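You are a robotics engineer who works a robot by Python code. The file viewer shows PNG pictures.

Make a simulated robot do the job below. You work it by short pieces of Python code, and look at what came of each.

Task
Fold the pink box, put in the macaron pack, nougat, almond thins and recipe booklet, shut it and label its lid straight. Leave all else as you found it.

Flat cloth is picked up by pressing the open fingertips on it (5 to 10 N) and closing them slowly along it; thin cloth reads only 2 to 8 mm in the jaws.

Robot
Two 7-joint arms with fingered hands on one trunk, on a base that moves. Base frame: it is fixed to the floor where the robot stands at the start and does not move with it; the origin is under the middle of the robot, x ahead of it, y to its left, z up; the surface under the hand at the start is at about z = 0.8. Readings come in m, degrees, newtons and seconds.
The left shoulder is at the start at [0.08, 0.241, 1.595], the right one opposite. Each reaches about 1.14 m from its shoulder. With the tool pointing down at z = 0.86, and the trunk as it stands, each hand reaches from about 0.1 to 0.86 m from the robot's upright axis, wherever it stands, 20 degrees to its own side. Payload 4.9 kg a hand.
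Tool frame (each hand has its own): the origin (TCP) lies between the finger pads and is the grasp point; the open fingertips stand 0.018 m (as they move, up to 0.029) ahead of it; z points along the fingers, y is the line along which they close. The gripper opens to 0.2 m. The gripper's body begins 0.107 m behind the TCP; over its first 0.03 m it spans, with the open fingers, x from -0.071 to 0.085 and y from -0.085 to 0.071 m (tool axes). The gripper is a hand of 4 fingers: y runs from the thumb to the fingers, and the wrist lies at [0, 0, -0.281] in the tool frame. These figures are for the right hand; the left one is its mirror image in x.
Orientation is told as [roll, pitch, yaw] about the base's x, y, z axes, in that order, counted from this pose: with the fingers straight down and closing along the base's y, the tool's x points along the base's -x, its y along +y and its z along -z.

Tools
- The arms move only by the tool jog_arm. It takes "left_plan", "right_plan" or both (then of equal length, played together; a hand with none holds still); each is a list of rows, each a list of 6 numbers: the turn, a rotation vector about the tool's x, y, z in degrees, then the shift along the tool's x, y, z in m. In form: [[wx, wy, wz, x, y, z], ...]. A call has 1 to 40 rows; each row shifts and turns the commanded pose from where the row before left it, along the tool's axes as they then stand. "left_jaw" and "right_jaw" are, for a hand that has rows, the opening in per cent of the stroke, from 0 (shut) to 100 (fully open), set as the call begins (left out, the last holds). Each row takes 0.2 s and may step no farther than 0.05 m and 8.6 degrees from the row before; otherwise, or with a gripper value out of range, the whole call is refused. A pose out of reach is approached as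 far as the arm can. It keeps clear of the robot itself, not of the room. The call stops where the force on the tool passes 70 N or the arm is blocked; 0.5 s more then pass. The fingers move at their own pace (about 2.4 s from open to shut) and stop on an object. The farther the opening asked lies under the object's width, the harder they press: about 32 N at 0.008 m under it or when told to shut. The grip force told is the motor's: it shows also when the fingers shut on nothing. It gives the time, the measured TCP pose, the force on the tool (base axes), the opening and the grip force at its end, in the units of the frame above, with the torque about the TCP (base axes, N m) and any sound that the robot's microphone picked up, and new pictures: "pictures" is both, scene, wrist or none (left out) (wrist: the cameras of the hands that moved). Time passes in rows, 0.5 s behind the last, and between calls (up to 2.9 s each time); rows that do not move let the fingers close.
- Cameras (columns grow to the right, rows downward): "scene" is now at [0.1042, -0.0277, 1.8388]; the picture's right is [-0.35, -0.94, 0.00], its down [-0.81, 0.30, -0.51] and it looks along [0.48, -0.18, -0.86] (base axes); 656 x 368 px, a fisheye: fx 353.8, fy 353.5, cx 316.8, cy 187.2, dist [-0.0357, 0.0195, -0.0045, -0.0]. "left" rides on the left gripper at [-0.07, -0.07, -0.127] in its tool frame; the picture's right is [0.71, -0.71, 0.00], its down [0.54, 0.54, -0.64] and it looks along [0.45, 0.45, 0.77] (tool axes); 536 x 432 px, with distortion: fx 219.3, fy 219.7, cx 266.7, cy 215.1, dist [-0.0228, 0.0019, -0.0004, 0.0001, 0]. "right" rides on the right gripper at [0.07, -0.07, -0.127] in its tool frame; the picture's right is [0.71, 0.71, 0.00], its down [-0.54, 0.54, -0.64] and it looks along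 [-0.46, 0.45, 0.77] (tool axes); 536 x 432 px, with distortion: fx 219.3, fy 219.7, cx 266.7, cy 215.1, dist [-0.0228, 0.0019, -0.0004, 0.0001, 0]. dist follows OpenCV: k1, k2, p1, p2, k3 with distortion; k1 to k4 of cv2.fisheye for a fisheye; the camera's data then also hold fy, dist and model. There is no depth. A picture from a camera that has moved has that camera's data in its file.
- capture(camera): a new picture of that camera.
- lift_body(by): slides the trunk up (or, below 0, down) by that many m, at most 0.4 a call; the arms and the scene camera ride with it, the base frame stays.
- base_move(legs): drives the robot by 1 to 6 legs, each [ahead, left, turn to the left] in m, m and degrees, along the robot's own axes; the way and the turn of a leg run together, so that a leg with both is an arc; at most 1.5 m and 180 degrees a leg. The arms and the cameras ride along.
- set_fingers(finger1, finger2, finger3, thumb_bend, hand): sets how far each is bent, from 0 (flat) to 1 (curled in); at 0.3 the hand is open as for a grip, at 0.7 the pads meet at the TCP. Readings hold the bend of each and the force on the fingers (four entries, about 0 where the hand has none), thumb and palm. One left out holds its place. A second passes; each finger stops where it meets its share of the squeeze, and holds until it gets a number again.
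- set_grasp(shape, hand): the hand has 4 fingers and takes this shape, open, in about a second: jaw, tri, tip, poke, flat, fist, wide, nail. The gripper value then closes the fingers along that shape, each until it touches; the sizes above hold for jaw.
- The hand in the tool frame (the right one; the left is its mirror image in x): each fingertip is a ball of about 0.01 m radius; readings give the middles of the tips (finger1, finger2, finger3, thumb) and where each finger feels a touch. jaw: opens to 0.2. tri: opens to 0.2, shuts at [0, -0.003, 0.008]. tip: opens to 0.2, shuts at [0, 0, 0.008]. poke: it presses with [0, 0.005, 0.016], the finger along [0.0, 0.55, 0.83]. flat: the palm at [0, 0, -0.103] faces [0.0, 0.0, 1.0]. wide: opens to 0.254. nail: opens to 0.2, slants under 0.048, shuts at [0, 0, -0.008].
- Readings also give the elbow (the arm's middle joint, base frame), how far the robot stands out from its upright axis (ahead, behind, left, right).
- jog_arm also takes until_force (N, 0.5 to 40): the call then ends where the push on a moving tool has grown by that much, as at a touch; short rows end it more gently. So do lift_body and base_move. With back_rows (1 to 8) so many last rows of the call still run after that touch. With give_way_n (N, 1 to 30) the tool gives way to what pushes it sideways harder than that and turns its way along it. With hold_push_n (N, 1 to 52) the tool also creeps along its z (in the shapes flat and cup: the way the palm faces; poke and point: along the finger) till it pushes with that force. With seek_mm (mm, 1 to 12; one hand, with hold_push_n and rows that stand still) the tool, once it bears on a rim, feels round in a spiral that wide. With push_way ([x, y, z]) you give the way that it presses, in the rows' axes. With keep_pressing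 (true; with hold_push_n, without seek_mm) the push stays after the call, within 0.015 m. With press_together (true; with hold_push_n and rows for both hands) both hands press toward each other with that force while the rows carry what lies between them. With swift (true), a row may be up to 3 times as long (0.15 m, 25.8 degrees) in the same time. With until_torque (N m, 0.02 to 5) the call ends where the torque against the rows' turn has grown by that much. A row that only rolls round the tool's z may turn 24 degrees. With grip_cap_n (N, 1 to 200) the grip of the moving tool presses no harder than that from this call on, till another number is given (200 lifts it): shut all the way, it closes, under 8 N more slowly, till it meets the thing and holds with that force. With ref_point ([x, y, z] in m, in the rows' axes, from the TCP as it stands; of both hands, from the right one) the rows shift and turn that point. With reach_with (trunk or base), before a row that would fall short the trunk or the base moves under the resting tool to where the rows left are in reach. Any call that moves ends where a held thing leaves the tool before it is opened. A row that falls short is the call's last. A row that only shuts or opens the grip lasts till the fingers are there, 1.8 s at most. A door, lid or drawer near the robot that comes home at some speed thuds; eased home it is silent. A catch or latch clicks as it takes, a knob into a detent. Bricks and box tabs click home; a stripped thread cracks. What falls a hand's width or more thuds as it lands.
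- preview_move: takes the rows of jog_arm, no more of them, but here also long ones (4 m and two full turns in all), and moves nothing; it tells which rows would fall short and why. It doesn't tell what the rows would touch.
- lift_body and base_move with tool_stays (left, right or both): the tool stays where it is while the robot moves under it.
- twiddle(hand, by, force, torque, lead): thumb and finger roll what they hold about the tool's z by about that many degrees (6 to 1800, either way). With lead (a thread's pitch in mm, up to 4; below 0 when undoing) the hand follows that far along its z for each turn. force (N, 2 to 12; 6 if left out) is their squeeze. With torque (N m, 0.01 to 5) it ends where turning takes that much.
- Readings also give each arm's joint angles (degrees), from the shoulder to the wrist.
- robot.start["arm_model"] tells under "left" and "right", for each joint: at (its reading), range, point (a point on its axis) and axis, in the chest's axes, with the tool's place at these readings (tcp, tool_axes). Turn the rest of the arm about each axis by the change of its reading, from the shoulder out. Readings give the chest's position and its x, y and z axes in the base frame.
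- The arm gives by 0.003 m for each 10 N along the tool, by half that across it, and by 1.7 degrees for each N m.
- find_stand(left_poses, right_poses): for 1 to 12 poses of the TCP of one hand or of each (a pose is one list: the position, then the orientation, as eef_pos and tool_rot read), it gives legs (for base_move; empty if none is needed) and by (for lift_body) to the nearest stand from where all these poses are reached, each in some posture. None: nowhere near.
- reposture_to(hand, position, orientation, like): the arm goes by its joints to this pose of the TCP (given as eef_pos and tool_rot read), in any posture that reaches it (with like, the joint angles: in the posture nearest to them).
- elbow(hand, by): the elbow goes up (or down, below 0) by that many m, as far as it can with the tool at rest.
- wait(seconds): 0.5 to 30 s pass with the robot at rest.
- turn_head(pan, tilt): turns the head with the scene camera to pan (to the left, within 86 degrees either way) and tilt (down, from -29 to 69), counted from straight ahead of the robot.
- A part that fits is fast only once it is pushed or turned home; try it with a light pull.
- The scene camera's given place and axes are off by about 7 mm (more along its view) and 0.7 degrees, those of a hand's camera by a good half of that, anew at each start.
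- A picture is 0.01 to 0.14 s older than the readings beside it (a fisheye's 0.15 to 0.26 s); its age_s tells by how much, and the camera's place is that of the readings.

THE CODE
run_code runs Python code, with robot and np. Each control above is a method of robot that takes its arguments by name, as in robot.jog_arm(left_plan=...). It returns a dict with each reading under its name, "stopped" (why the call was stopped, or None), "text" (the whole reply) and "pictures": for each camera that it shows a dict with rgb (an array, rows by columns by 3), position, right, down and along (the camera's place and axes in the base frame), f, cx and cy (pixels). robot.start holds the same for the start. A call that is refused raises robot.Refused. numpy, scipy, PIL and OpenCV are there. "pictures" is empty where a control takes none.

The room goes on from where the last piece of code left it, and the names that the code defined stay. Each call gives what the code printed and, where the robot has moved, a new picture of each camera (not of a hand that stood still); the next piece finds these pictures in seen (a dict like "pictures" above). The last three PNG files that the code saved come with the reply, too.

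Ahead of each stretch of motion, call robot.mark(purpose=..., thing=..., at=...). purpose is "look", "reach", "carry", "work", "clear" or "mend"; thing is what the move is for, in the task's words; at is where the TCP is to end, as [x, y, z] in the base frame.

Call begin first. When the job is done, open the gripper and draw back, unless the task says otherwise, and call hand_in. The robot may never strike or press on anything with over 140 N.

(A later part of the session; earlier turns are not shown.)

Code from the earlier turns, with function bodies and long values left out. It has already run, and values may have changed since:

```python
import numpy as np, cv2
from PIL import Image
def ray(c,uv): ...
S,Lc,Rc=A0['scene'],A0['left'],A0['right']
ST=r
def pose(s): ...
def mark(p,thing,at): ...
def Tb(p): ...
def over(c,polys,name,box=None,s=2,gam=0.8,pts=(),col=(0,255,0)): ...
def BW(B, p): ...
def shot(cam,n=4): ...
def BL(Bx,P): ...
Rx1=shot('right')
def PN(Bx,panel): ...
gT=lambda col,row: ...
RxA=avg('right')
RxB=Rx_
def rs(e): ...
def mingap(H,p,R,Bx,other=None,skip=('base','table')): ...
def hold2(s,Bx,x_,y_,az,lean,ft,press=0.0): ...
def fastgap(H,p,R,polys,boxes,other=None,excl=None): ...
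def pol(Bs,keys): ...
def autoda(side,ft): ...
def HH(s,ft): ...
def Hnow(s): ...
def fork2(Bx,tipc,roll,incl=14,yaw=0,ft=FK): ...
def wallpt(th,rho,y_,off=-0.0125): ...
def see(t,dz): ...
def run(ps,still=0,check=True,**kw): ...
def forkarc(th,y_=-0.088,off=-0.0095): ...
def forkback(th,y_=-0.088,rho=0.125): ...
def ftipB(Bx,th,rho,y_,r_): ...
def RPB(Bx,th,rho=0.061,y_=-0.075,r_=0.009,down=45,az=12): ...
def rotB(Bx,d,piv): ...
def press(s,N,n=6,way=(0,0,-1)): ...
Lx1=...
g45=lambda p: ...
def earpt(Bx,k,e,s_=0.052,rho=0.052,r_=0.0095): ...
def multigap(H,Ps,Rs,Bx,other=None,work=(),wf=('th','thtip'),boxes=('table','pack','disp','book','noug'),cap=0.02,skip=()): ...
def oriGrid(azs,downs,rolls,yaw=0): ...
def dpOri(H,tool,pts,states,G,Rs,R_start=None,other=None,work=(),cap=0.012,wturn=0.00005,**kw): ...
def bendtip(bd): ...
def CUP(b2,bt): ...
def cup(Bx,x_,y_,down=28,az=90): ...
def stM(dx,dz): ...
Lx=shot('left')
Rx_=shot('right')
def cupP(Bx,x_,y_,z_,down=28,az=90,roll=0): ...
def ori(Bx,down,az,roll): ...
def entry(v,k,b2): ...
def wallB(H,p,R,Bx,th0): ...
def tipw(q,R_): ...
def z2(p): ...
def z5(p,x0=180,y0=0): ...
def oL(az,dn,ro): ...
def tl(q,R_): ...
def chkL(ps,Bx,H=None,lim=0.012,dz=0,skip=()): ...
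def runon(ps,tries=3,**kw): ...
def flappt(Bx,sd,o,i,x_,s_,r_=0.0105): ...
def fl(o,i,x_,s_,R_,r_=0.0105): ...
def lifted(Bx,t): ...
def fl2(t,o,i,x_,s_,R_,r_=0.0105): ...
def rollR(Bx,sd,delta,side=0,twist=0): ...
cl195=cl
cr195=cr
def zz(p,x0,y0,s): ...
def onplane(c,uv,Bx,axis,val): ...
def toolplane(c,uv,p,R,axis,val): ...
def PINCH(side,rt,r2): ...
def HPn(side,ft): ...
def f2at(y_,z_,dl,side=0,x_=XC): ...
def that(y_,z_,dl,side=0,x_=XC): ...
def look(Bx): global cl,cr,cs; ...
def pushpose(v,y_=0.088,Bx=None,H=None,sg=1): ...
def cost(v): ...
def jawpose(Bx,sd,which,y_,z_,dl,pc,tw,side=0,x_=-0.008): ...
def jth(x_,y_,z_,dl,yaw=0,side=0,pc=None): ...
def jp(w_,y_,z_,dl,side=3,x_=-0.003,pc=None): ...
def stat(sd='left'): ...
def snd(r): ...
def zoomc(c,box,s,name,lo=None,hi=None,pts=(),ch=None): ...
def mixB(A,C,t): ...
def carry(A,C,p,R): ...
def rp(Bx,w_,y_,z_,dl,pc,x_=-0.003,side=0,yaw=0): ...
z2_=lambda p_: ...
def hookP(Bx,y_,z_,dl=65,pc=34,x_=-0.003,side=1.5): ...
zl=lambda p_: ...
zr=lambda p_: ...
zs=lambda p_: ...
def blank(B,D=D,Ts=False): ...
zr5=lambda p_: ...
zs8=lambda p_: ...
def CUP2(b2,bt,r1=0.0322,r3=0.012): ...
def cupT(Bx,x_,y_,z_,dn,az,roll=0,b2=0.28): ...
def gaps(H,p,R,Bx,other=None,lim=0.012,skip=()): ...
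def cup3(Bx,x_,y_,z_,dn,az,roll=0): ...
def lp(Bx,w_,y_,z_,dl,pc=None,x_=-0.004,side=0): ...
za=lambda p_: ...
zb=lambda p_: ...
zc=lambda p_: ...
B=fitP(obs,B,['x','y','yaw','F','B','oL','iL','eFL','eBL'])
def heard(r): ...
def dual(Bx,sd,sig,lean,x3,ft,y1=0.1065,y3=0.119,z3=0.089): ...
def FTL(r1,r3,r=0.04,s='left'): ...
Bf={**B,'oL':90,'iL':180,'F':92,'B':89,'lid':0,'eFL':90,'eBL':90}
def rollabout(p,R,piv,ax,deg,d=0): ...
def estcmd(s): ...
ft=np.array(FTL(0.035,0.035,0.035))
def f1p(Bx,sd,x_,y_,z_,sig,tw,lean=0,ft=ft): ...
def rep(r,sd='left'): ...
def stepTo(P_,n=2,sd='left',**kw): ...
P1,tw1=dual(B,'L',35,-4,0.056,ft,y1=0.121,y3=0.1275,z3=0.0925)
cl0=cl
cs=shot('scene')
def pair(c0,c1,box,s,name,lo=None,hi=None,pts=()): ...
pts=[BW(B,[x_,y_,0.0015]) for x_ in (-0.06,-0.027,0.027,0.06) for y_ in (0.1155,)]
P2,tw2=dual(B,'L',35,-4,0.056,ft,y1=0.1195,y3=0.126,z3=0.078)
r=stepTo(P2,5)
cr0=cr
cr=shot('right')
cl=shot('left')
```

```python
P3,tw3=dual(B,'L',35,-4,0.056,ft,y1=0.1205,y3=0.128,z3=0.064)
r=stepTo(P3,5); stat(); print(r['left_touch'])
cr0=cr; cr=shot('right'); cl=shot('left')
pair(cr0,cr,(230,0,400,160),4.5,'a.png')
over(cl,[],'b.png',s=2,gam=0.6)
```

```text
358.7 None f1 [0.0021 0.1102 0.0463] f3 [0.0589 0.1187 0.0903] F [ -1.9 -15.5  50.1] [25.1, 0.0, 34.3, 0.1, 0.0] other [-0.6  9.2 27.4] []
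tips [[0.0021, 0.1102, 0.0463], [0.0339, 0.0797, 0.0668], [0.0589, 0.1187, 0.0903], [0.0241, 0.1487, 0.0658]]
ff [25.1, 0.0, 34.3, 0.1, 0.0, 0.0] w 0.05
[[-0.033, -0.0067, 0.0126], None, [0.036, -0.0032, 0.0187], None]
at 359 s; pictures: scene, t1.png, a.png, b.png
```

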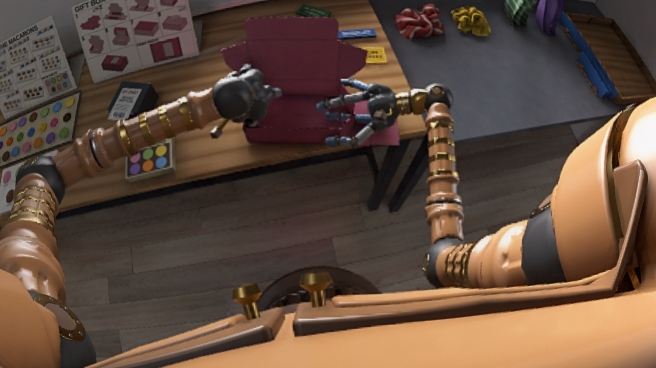

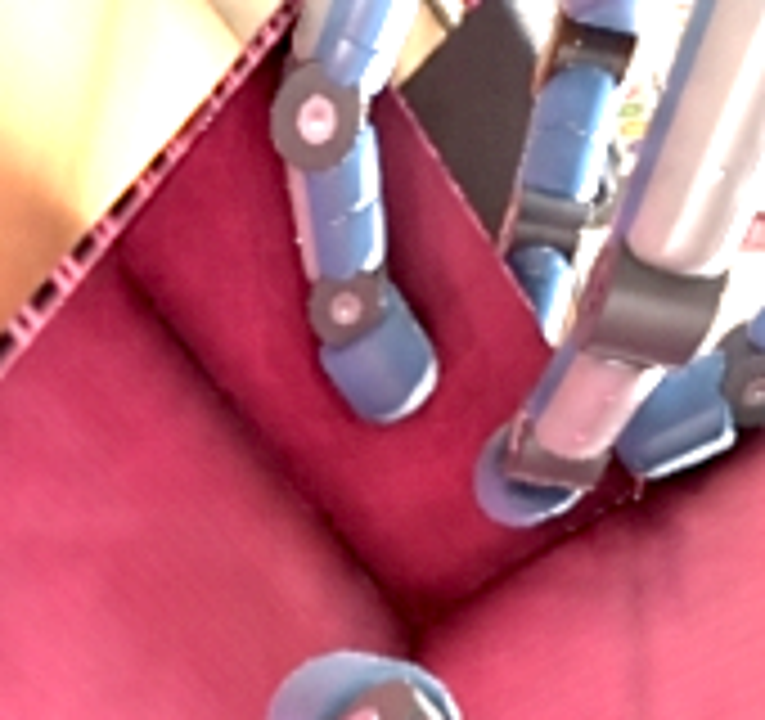

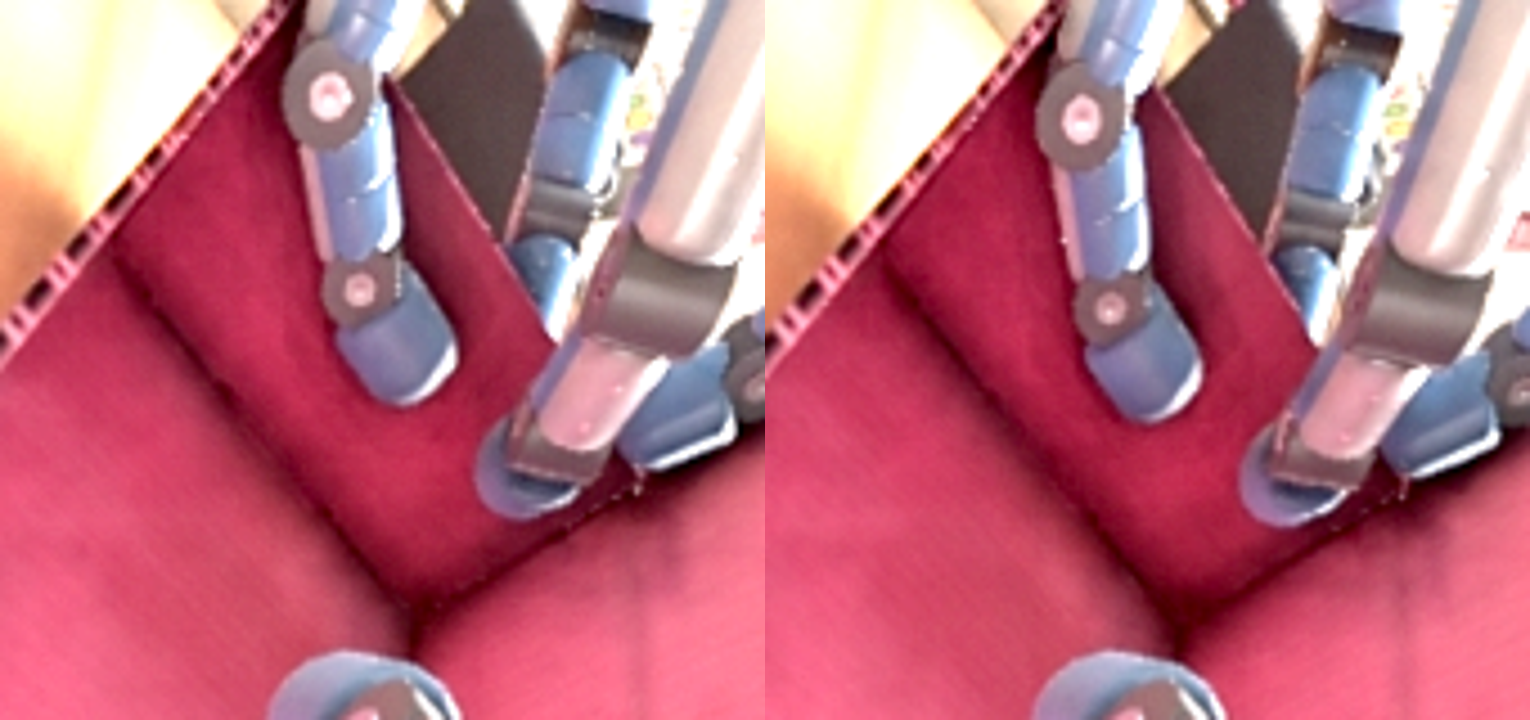

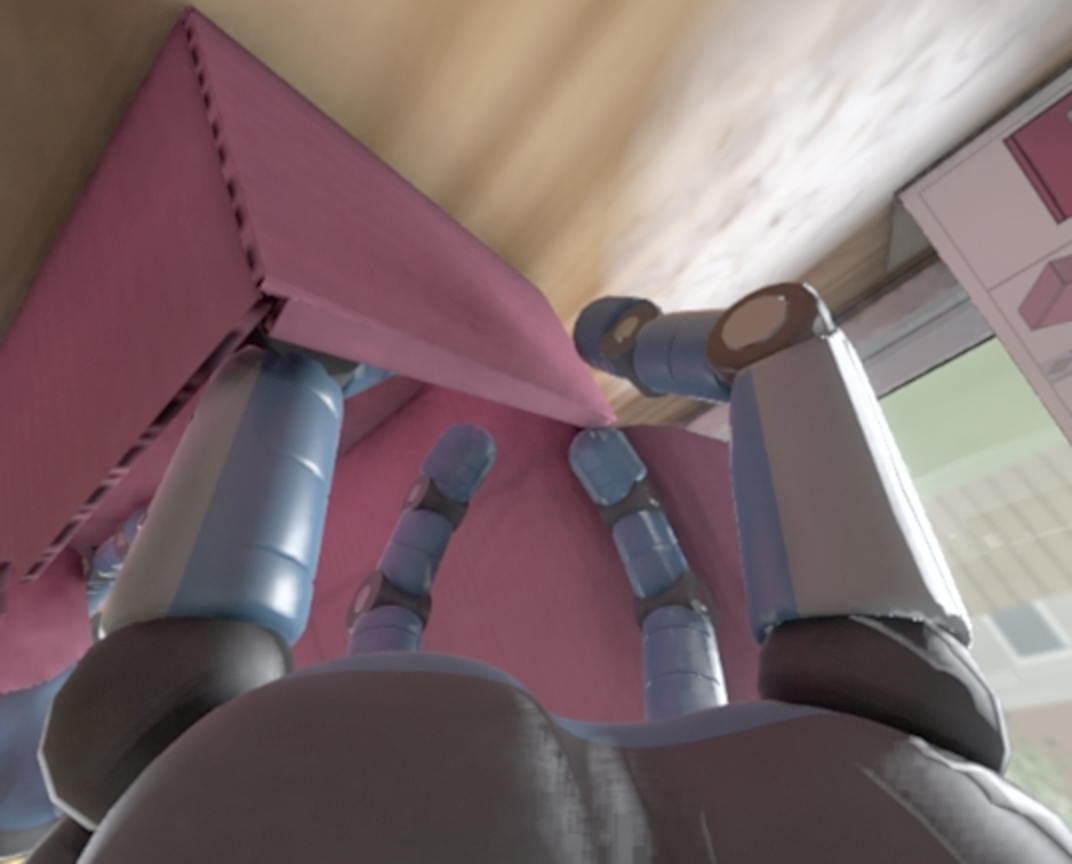

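```python
print(r['text'])
cr=shot('right',12)
pair(cr0,cr,(245,45,335,150),8,'a.png',ch=0) if False else None
zoomc(cr0,(245,45,335,150),8,'t0.png',ch=0); zoomc(cr,(245,45,335,150),8,'t1.png',ch=0)
Image.fromarray(np.hstack([np.array(Image.open('t0.png')),np.array(Image.open('t1.png'))])).save('a.png')
import os; os.remove('t0.png'); os.remove('t1.png')
```

```text
t: 358.7
left_eef_pos: [0.5536, -0.1217, 0.877]
left_tool_rot: [1.4, 37.3, 161.7]
left_force: [-8.6, -13.0, 50.1]
left_torque: [-0.57, -0.56, 0.36]
left_grip_width: 0.05
left_finger_force: 0.0
left_shape: jaw
left_bend: [0.6, 0.6, 0.59, 0.6]
left_finger forces: [25.1, 0.0, 34.3, 0.1, 0.0, 0.0]
left_fingertips: [[-0.034, -0.0002, 0.0077], [0.0, 0.0346, 0.0086], [0.0384, -0.0003, 0.0075], [-0.0004, -0.0351, 0.0079]]
left_touch: [[-0.033, -0.0067, 0.0126], -, [0.036, -0.0032, 0.0187], -]
left_joint angles: [41.4, 59.8, -110.2, 112.4, 18.4, -73.7, -11.9]
left_elbow: [0.3602, 0.348, 1.1564]
right_eef_pos: [0.432, -0.2957, 0.8391]
right_tool_rot: [2.6, 70.3, -112.7]
right_force: [3.6, 8.5, 27.4]
right_still pressing with: 28
right_torque: [-1.34, 0.47, 0.32]
right_grip_width: 0.0746
right_finger_force: 20.0
right_shape: fingers
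right_bend: [0.57, 0.36, 0.66, 0.44]
right_finger forces: [0.0, 5.5, 26.9, 0.1, 9.0, 0.0]
right_fingertips: [[0.0326, 0.0055, 0.0195], [0.0016, 0.0962, 0.0084], [-0.0131, 0.0079, 0.0126], [-0.0002, -0.079, 0.007]]
right_touch: [-, [0.0015, 0.0883, 0.0093], [-0.0536, 0.0036, -0.0437], [0.0, -0.0714, 0.0076]]
right_joint angles: [68.1, 5.1, -51.6, 89.8, 74.5, -93.8, 1.0]
right_elbow: [-0.0427, -0.3341, 0.9528]
left joints allow a turn about the tool's z of: [210.0, -240.0]
trunk travel left (down, up): [-0.412, 0.428]
robot x, y, heading: [-0.115, -0.0284, -11.8]
stands out: [0.729, 0.3, 0.535, 0.469]
chest position: [-0.1178, -0.0258, 1.3955]
chest axes: [[0.9788, -0.2047, 0.0021], [0.2047, 0.9788, 0.0002], [-0.0021, 0.0002, 1.0]]
head pan, tilt: [-11.9, 68.8]
at 359 s; pictures: a.png
```

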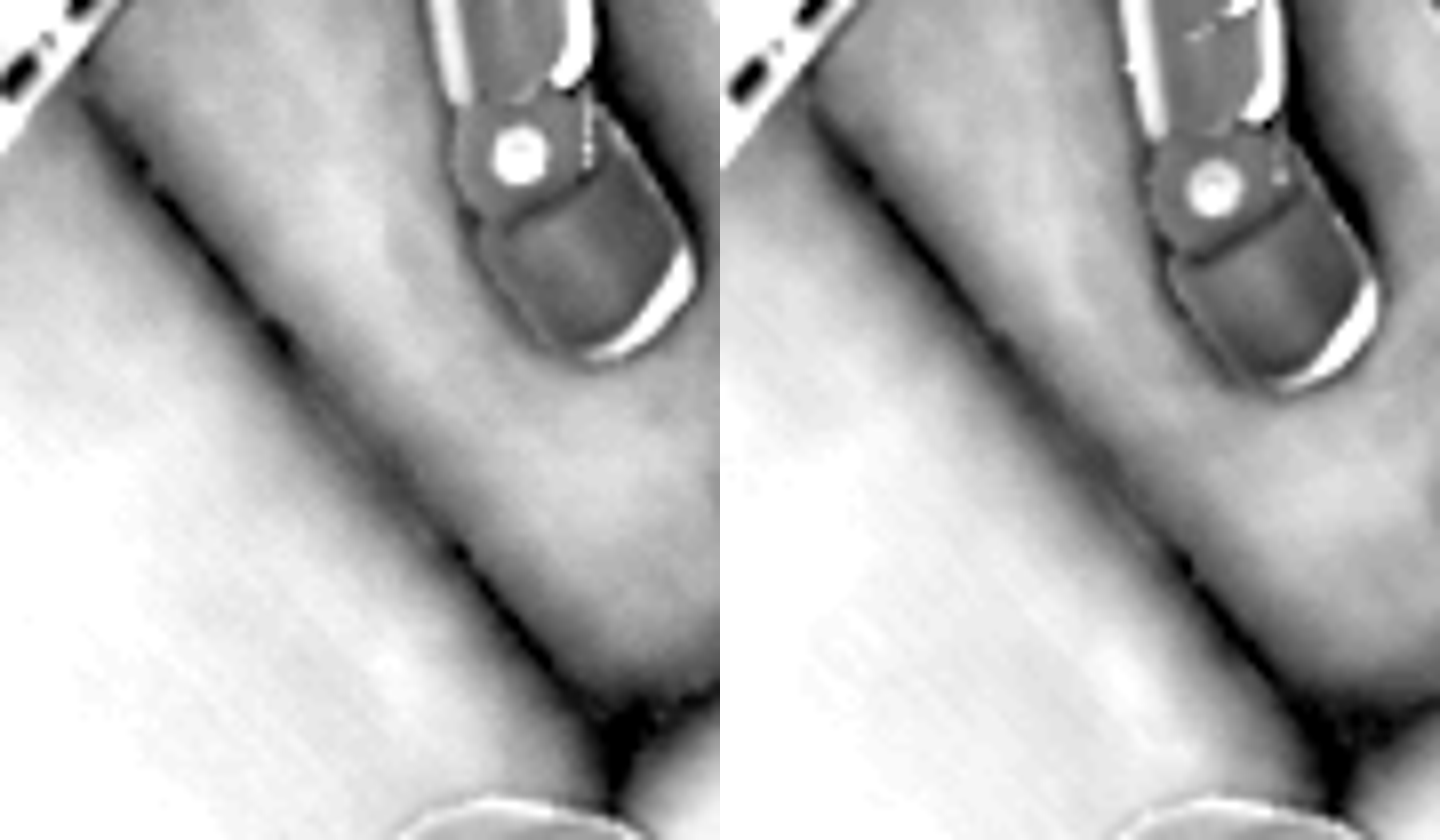

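```python
cl=shot('left',12)
zoomc(cl,(105,120,185,200),10,'a.png',lo=5,hi=150)
zoomc(cl,(250,175,330,235),10,'b.png',lo=5,hi=170)
p,R=pose('left'); 
for t_ in r['left_touch']:
    if t_ is not None: print(BL(B,p+R@np.array(t_)).round(4))
print(BL(B,cl['position']).round(4))
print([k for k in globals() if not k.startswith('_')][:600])
```

```text
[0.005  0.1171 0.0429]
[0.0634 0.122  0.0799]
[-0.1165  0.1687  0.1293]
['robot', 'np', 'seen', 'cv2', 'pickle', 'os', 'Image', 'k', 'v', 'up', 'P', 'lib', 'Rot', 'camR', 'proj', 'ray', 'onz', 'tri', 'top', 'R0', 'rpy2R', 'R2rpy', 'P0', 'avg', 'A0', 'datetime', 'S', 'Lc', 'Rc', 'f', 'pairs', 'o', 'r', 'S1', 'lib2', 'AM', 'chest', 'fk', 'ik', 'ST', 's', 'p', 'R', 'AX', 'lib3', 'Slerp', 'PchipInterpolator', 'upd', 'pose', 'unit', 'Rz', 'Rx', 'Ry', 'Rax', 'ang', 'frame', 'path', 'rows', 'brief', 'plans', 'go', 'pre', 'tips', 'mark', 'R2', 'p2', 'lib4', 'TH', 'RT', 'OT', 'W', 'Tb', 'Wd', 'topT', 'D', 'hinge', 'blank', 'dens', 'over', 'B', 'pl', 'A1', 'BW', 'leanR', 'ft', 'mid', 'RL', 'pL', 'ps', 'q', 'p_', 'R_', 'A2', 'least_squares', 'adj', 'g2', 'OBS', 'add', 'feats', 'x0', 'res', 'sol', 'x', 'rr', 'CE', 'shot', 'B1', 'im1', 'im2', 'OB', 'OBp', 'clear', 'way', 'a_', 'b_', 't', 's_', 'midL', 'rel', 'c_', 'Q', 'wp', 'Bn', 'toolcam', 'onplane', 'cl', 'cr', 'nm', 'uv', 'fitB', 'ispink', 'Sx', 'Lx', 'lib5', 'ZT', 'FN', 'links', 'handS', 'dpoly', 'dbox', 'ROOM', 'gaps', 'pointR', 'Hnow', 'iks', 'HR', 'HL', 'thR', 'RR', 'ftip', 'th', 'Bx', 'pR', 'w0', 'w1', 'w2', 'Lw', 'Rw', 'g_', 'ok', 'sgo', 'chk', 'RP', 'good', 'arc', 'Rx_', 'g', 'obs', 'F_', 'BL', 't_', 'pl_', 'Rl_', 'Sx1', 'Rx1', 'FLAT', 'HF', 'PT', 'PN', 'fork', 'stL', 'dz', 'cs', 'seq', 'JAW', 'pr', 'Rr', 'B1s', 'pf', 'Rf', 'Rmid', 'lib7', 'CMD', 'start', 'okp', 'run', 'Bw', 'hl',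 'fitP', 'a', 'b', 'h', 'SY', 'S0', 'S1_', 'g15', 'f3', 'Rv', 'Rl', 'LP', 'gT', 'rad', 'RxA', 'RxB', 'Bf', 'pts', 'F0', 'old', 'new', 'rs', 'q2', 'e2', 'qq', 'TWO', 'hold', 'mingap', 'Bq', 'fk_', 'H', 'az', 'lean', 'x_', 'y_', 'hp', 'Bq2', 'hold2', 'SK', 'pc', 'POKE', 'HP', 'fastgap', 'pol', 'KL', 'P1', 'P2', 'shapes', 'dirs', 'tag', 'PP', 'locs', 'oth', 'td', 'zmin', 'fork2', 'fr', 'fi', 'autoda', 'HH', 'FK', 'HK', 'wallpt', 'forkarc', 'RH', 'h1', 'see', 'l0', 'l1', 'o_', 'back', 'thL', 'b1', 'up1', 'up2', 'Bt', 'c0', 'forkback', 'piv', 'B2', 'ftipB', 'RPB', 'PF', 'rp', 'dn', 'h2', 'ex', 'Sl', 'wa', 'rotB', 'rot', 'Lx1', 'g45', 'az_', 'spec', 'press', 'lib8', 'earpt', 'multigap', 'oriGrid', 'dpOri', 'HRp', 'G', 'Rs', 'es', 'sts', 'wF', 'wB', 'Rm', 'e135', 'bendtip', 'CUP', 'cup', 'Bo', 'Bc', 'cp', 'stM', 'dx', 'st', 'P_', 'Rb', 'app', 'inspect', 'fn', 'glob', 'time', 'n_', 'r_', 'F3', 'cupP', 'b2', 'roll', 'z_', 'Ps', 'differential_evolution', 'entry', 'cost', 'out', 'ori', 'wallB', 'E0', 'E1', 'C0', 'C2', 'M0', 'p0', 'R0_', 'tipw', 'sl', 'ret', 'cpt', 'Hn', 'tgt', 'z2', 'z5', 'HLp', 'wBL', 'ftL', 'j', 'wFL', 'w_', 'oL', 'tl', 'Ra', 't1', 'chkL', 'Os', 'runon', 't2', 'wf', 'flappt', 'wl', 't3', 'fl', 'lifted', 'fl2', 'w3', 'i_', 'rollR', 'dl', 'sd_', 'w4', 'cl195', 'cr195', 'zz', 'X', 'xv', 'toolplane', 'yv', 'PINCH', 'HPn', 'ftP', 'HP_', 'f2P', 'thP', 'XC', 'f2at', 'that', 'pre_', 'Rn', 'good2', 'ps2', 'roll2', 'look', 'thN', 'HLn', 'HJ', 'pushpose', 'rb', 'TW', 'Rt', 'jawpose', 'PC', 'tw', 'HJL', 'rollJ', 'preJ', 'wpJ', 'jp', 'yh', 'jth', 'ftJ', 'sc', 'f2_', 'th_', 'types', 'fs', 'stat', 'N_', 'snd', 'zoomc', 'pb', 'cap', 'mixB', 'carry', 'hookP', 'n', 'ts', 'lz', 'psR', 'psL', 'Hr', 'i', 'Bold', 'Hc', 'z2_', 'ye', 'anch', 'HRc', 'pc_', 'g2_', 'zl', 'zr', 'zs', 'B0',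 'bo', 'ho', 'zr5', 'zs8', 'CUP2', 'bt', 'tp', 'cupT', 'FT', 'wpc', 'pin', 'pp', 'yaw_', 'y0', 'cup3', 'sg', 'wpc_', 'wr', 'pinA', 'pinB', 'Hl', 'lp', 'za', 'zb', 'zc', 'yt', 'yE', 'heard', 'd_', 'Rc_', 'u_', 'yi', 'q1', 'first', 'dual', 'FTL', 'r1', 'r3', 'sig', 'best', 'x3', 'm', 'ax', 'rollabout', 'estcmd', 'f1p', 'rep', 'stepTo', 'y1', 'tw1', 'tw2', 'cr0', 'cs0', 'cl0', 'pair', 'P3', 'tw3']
at 359 s; pictures: a.png, b.png
```

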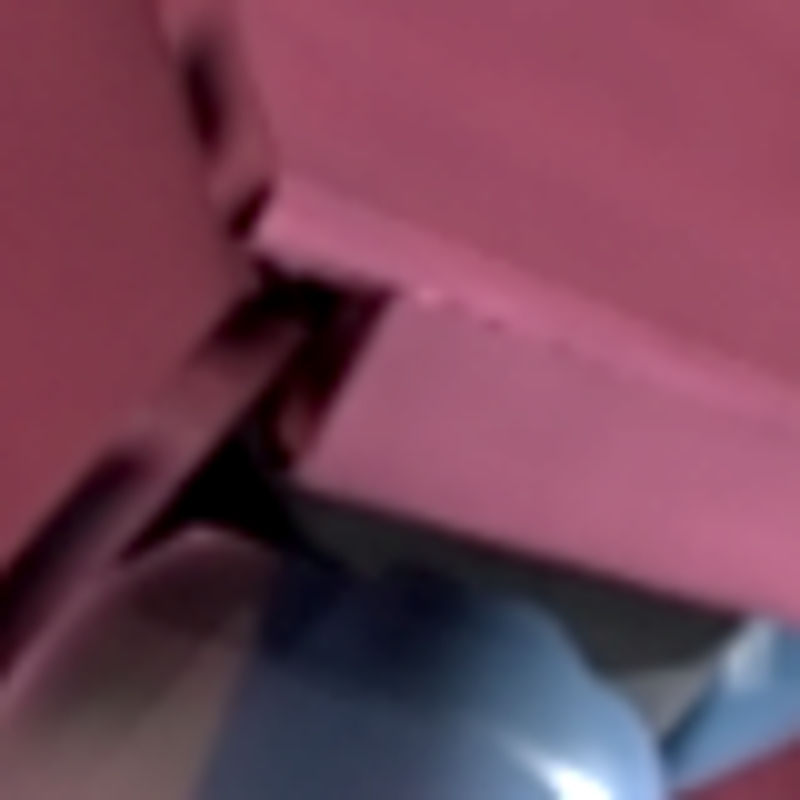

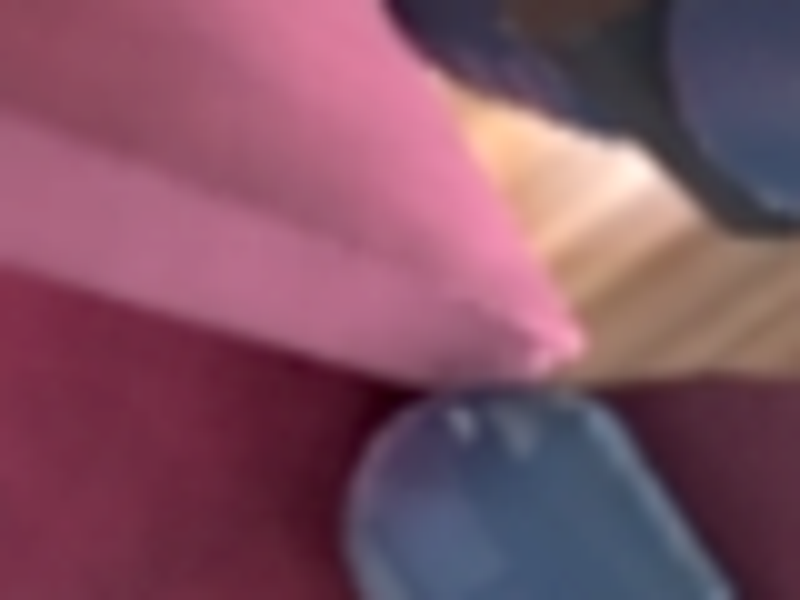

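```python
def px(c,u,box,s): return np.array([box[0]+(u[0]+0.5)/s-0.5,box[1]+(u[1]+0.5)/s-0.5])
def hitx(c,uv,x_,Bx=None,ax=0):
    Bx=Bx or B; Nn=PN(Bx,'base'); o=BL(Bx,np.array(c['position'])); d=ray(c,np.array(uv,float)); d=np.array(d).ravel()@Nn
    return o+d*(x_-o[ax])/d[ax]
bx=(105,120,185,200)
print(ray(cl,np.array([100.,100.])))
for nm,u,x_ in [('strip out',(395,295),-0.0745),('strip in',(298,478),-0.0745),('outer top out',(275,180),-0.081),('outer top in',(247,240),-0.081),('front in a',(310,335),-0.0795),('front in b',(120,560),-0.0795)]:
    print(nm,hitx(cl,px(cl,u,bx,10),x_).round(4))
over(cl,blank(Bf),'b.png',box=(60,0,330,240),s=4.5,gam=0.6)
over(cl,[],'a.png',box=(0,0,330,320),s=3.5,gam=0.5)
```

```text
[[ 0.0791 -0.595  -0.7998]]
strip out [-0.0745  0.1229  0.0707]
strip in [-0.0745  0.1161  0.0733]
outer top out [-0.081   0.1267  0.0725]
outer top in [-0.081   0.1249  0.0733]
front in a [-0.0795  0.1246  0.0761]
front in b [-0.0795  0.1135  0.0765]
at 359 s; pictures: b.png, a.png
```

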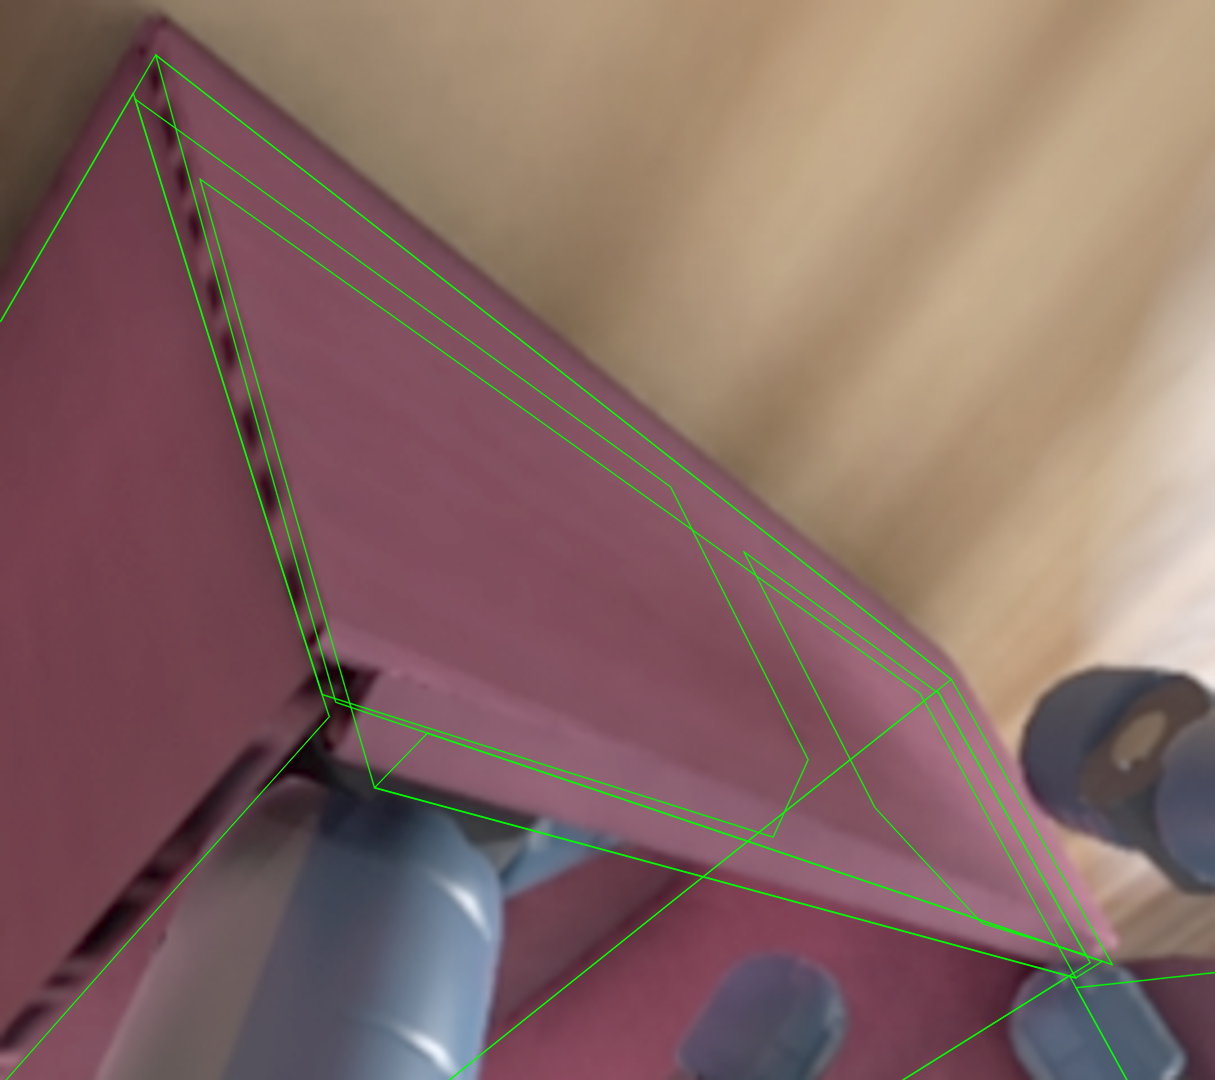

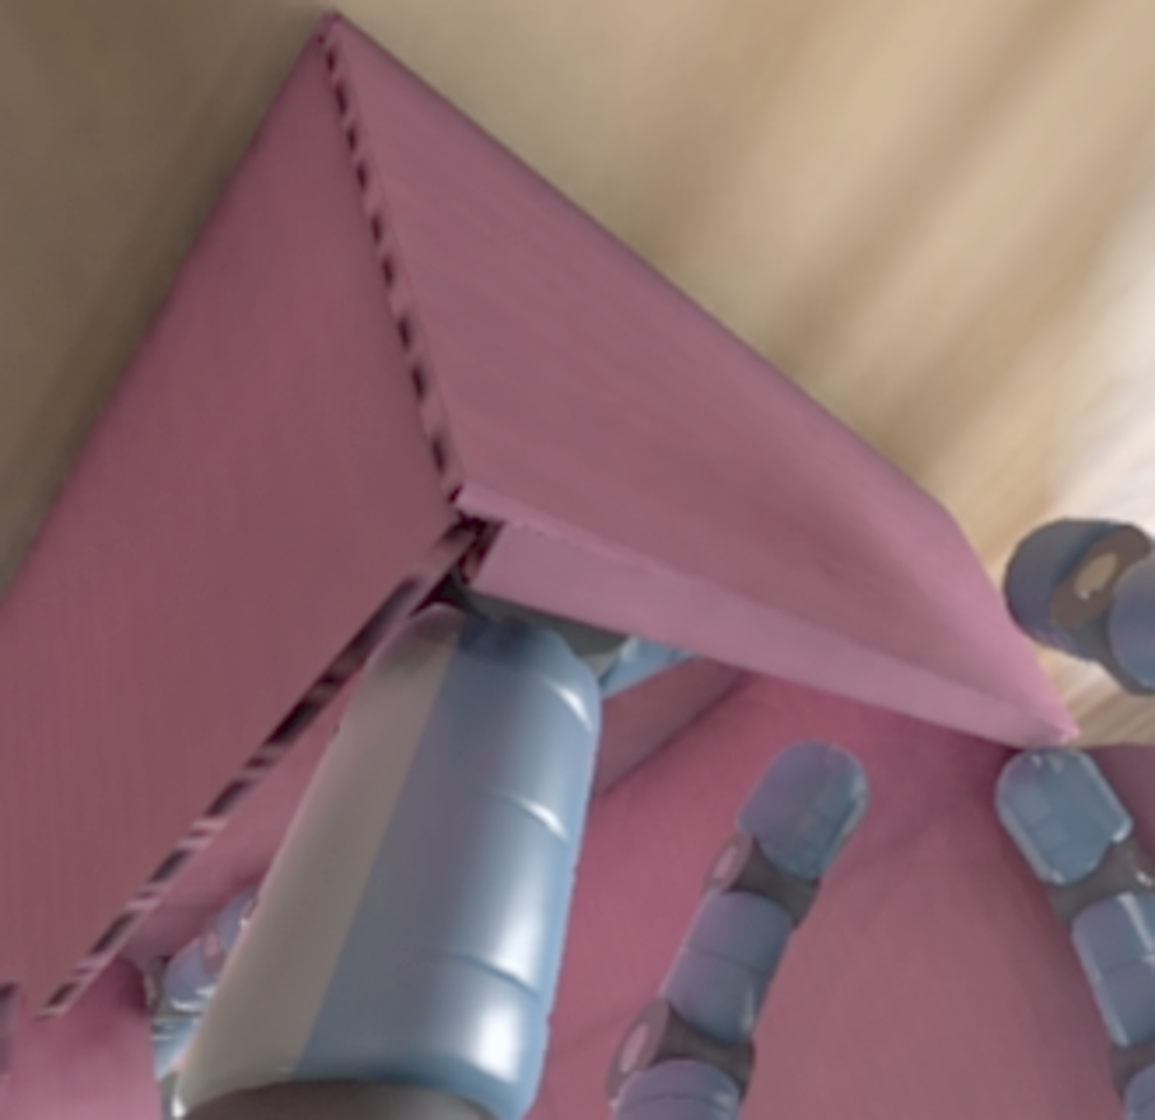

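```python
zoomc(cl0,(80,105,160,185),10,'a.png',lo=5,hi=150)
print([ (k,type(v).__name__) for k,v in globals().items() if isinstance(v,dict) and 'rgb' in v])
import glob; print(sorted(glob.glob('*'))[:100])
```

```text
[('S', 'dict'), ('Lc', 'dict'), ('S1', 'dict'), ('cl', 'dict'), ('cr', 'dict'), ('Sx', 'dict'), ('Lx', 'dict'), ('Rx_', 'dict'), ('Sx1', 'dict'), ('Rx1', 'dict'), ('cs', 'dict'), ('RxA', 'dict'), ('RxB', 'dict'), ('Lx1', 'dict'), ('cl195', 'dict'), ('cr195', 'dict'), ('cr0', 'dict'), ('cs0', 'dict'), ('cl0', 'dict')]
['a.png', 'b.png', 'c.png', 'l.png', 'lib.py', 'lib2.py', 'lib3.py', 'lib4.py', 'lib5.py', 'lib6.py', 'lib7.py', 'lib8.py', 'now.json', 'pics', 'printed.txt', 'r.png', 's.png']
at 359 s; pictures: a.png
```

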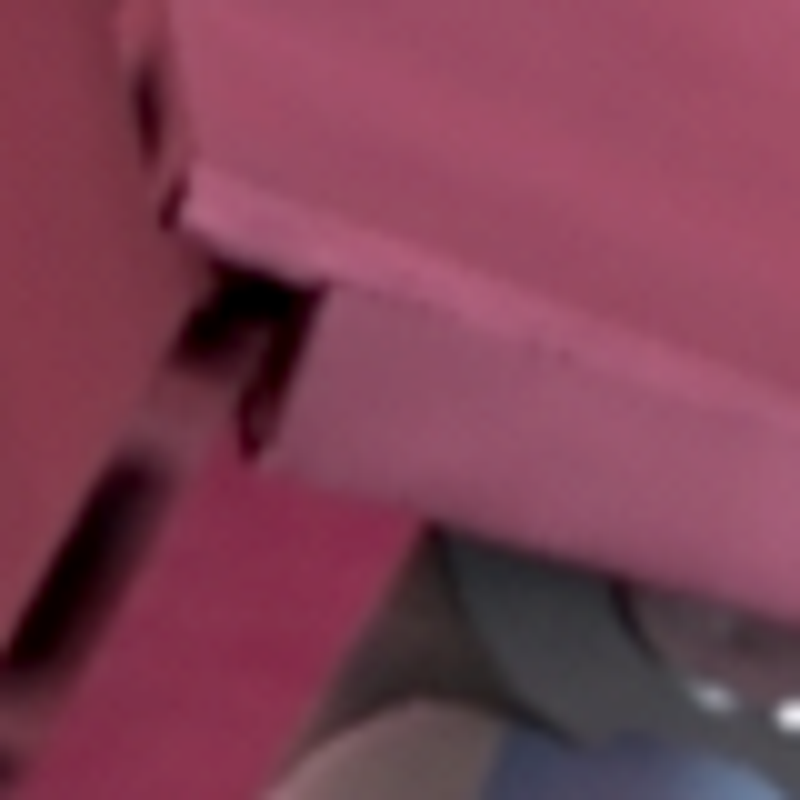

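```python
bx=(80,105,160,185)
for nm,u,x_ in [('strip out',(330,288),-0.0745),('strip in',(262,465),-0.0745),('outer top out',(195,160),-0.081),('outer top in',(178,222),-0.081),('front in a',(245,385),-0.0795),('front in b',(20,790),-0.0795)]:
    print(nm,hitx(cl0,px(cl0,u,bx,10),x_).round(4))
ims=[]
for c in (Lc,Lx,Lx1,Rx_,Rx1,RxA,RxB,cl195,cr195):
    ims.append(np.array(Image.fromarray((255*(c['rgb']/255.)**0.7).astype(np.uint8)).resize((536,432))))
Image.fromarray(np.vstack([np.hstack(ims[i:i+3]) for i in (0,3,6)])).save('a.png')
```

```text
strip out [-0.0745  0.1223  0.0715]
strip in [-0.0745  0.1157  0.0737]
outer top out [-0.081   0.128   0.0757]
outer top in [-0.081   0.1264  0.0767]
front in a [-0.0795  0.1253  0.0821]
front in b [-0.0795  0.1064  0.0824]
at 359 s; pictures: a.png
```

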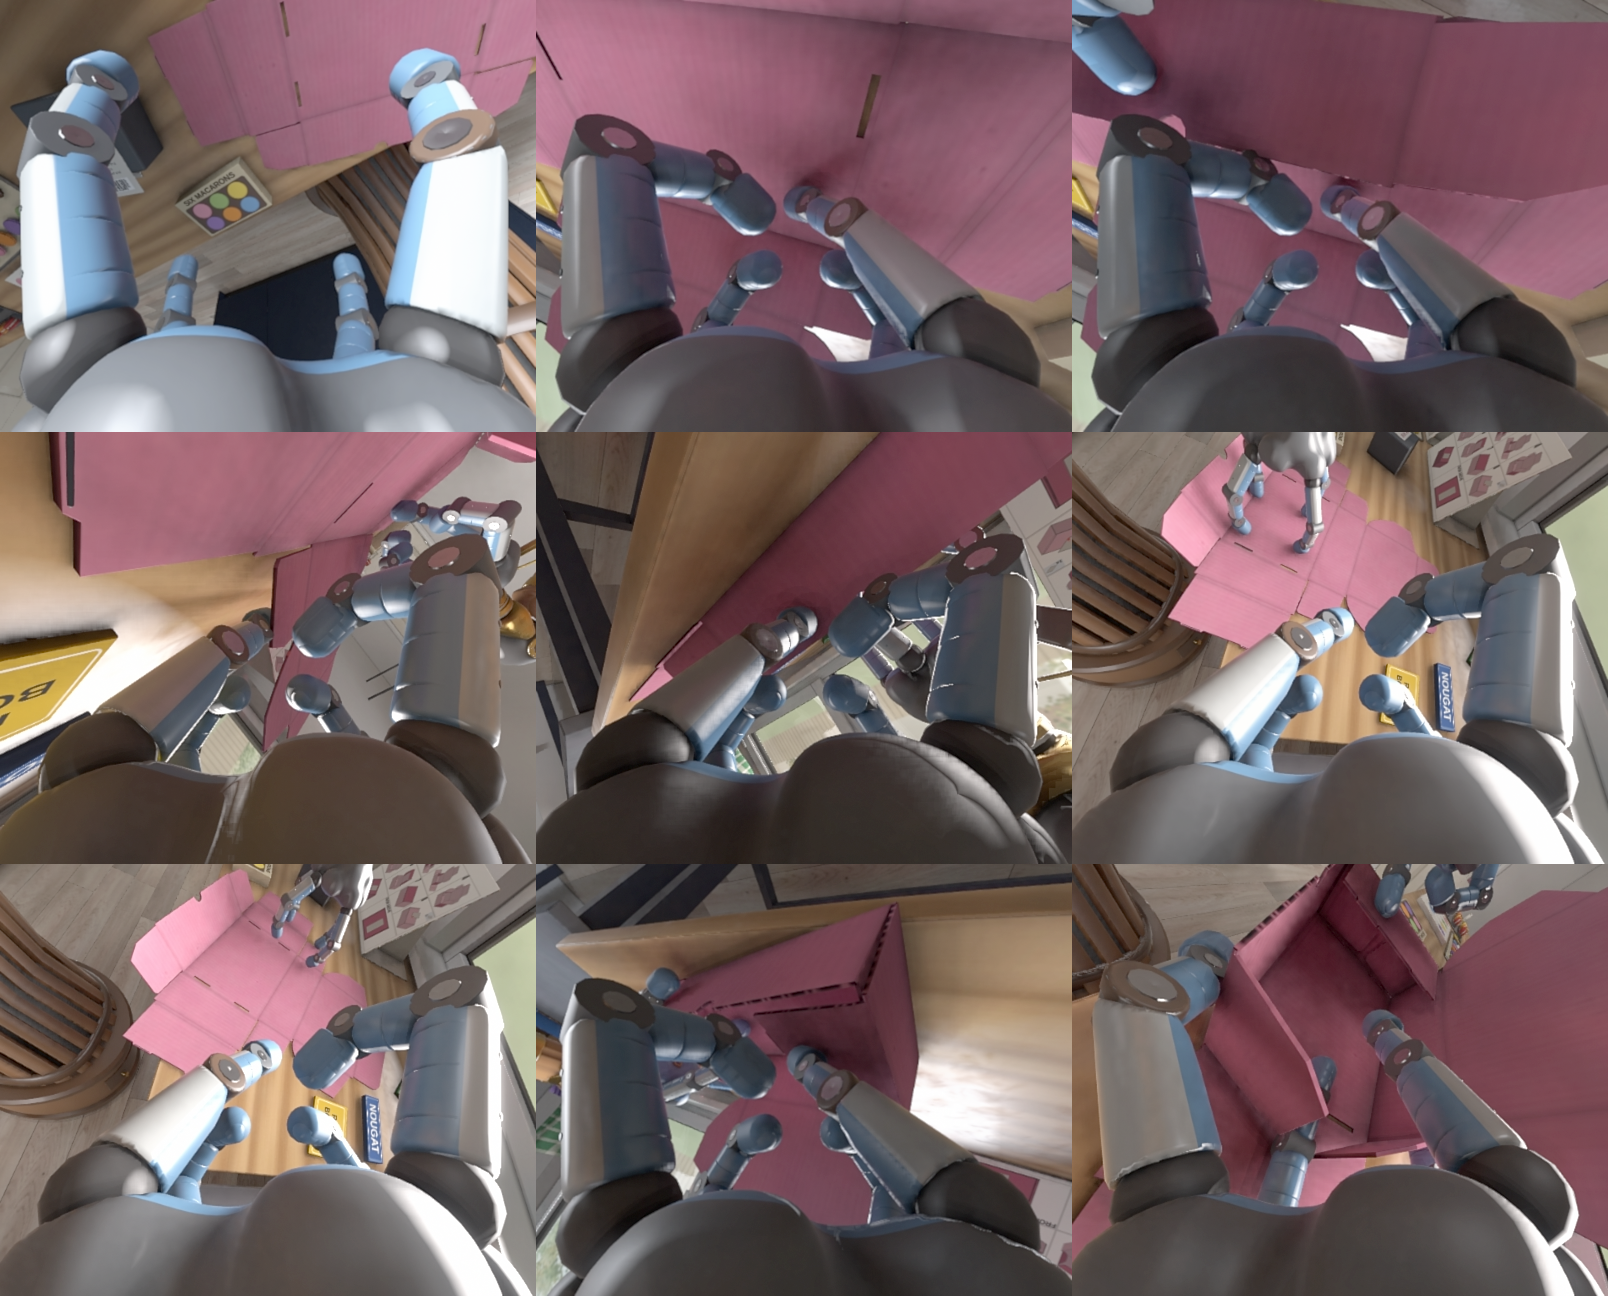

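```python
zoomc(Rx_,(30,0,130,155),7,'a.png',lo=5,hi=200)
zoomc(Lx,(290,0,420,160),7,'b.png',lo=5,hi=170)
zoomc(cl195,(200,30,390,190),6,'c.png',lo=5,hi=150)
```

```text
at 359 s; pictures: a.png, b.png, c.png
```

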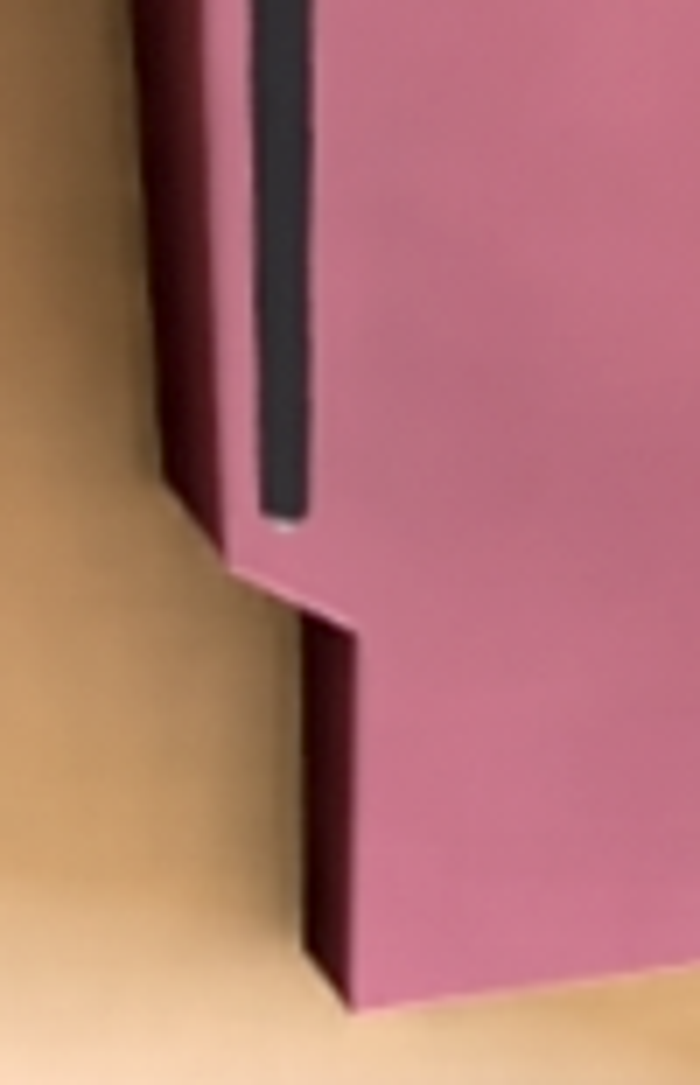

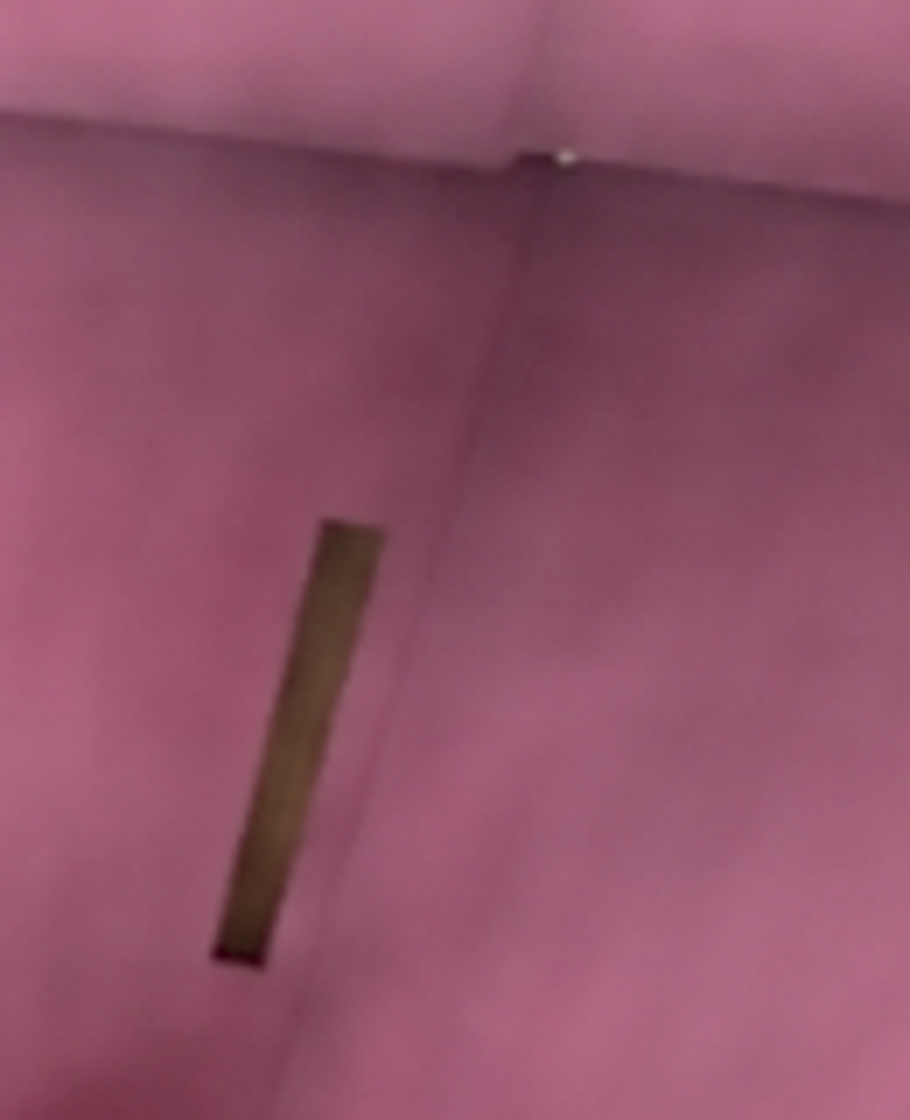

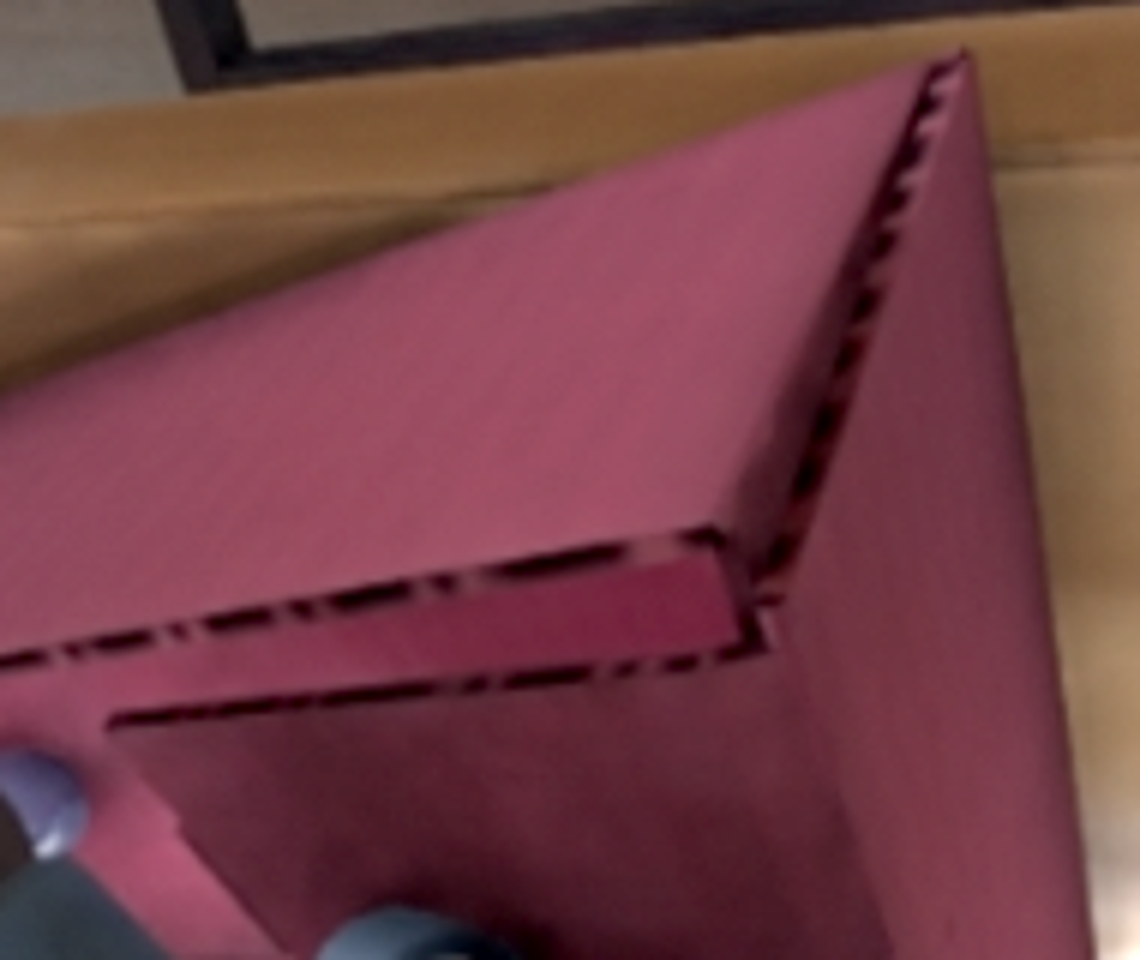

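```python
zoomc(Lc,(140,20,240,160),7,'a.png',lo=20,hi=230)
zoomc(Rx1,(85,170,185,280),8,'b.png',lo=5,hi=170)
zoomc(cr195,(220,0,400,160),6,'c.png',lo=0,hi=130)
print(Tb(np.array(Rx_['position'])))
```

```text
[ 0.1874 -0.4675  0.041 ]
at 359 s; pictures: a.png, b.png, c.png
```

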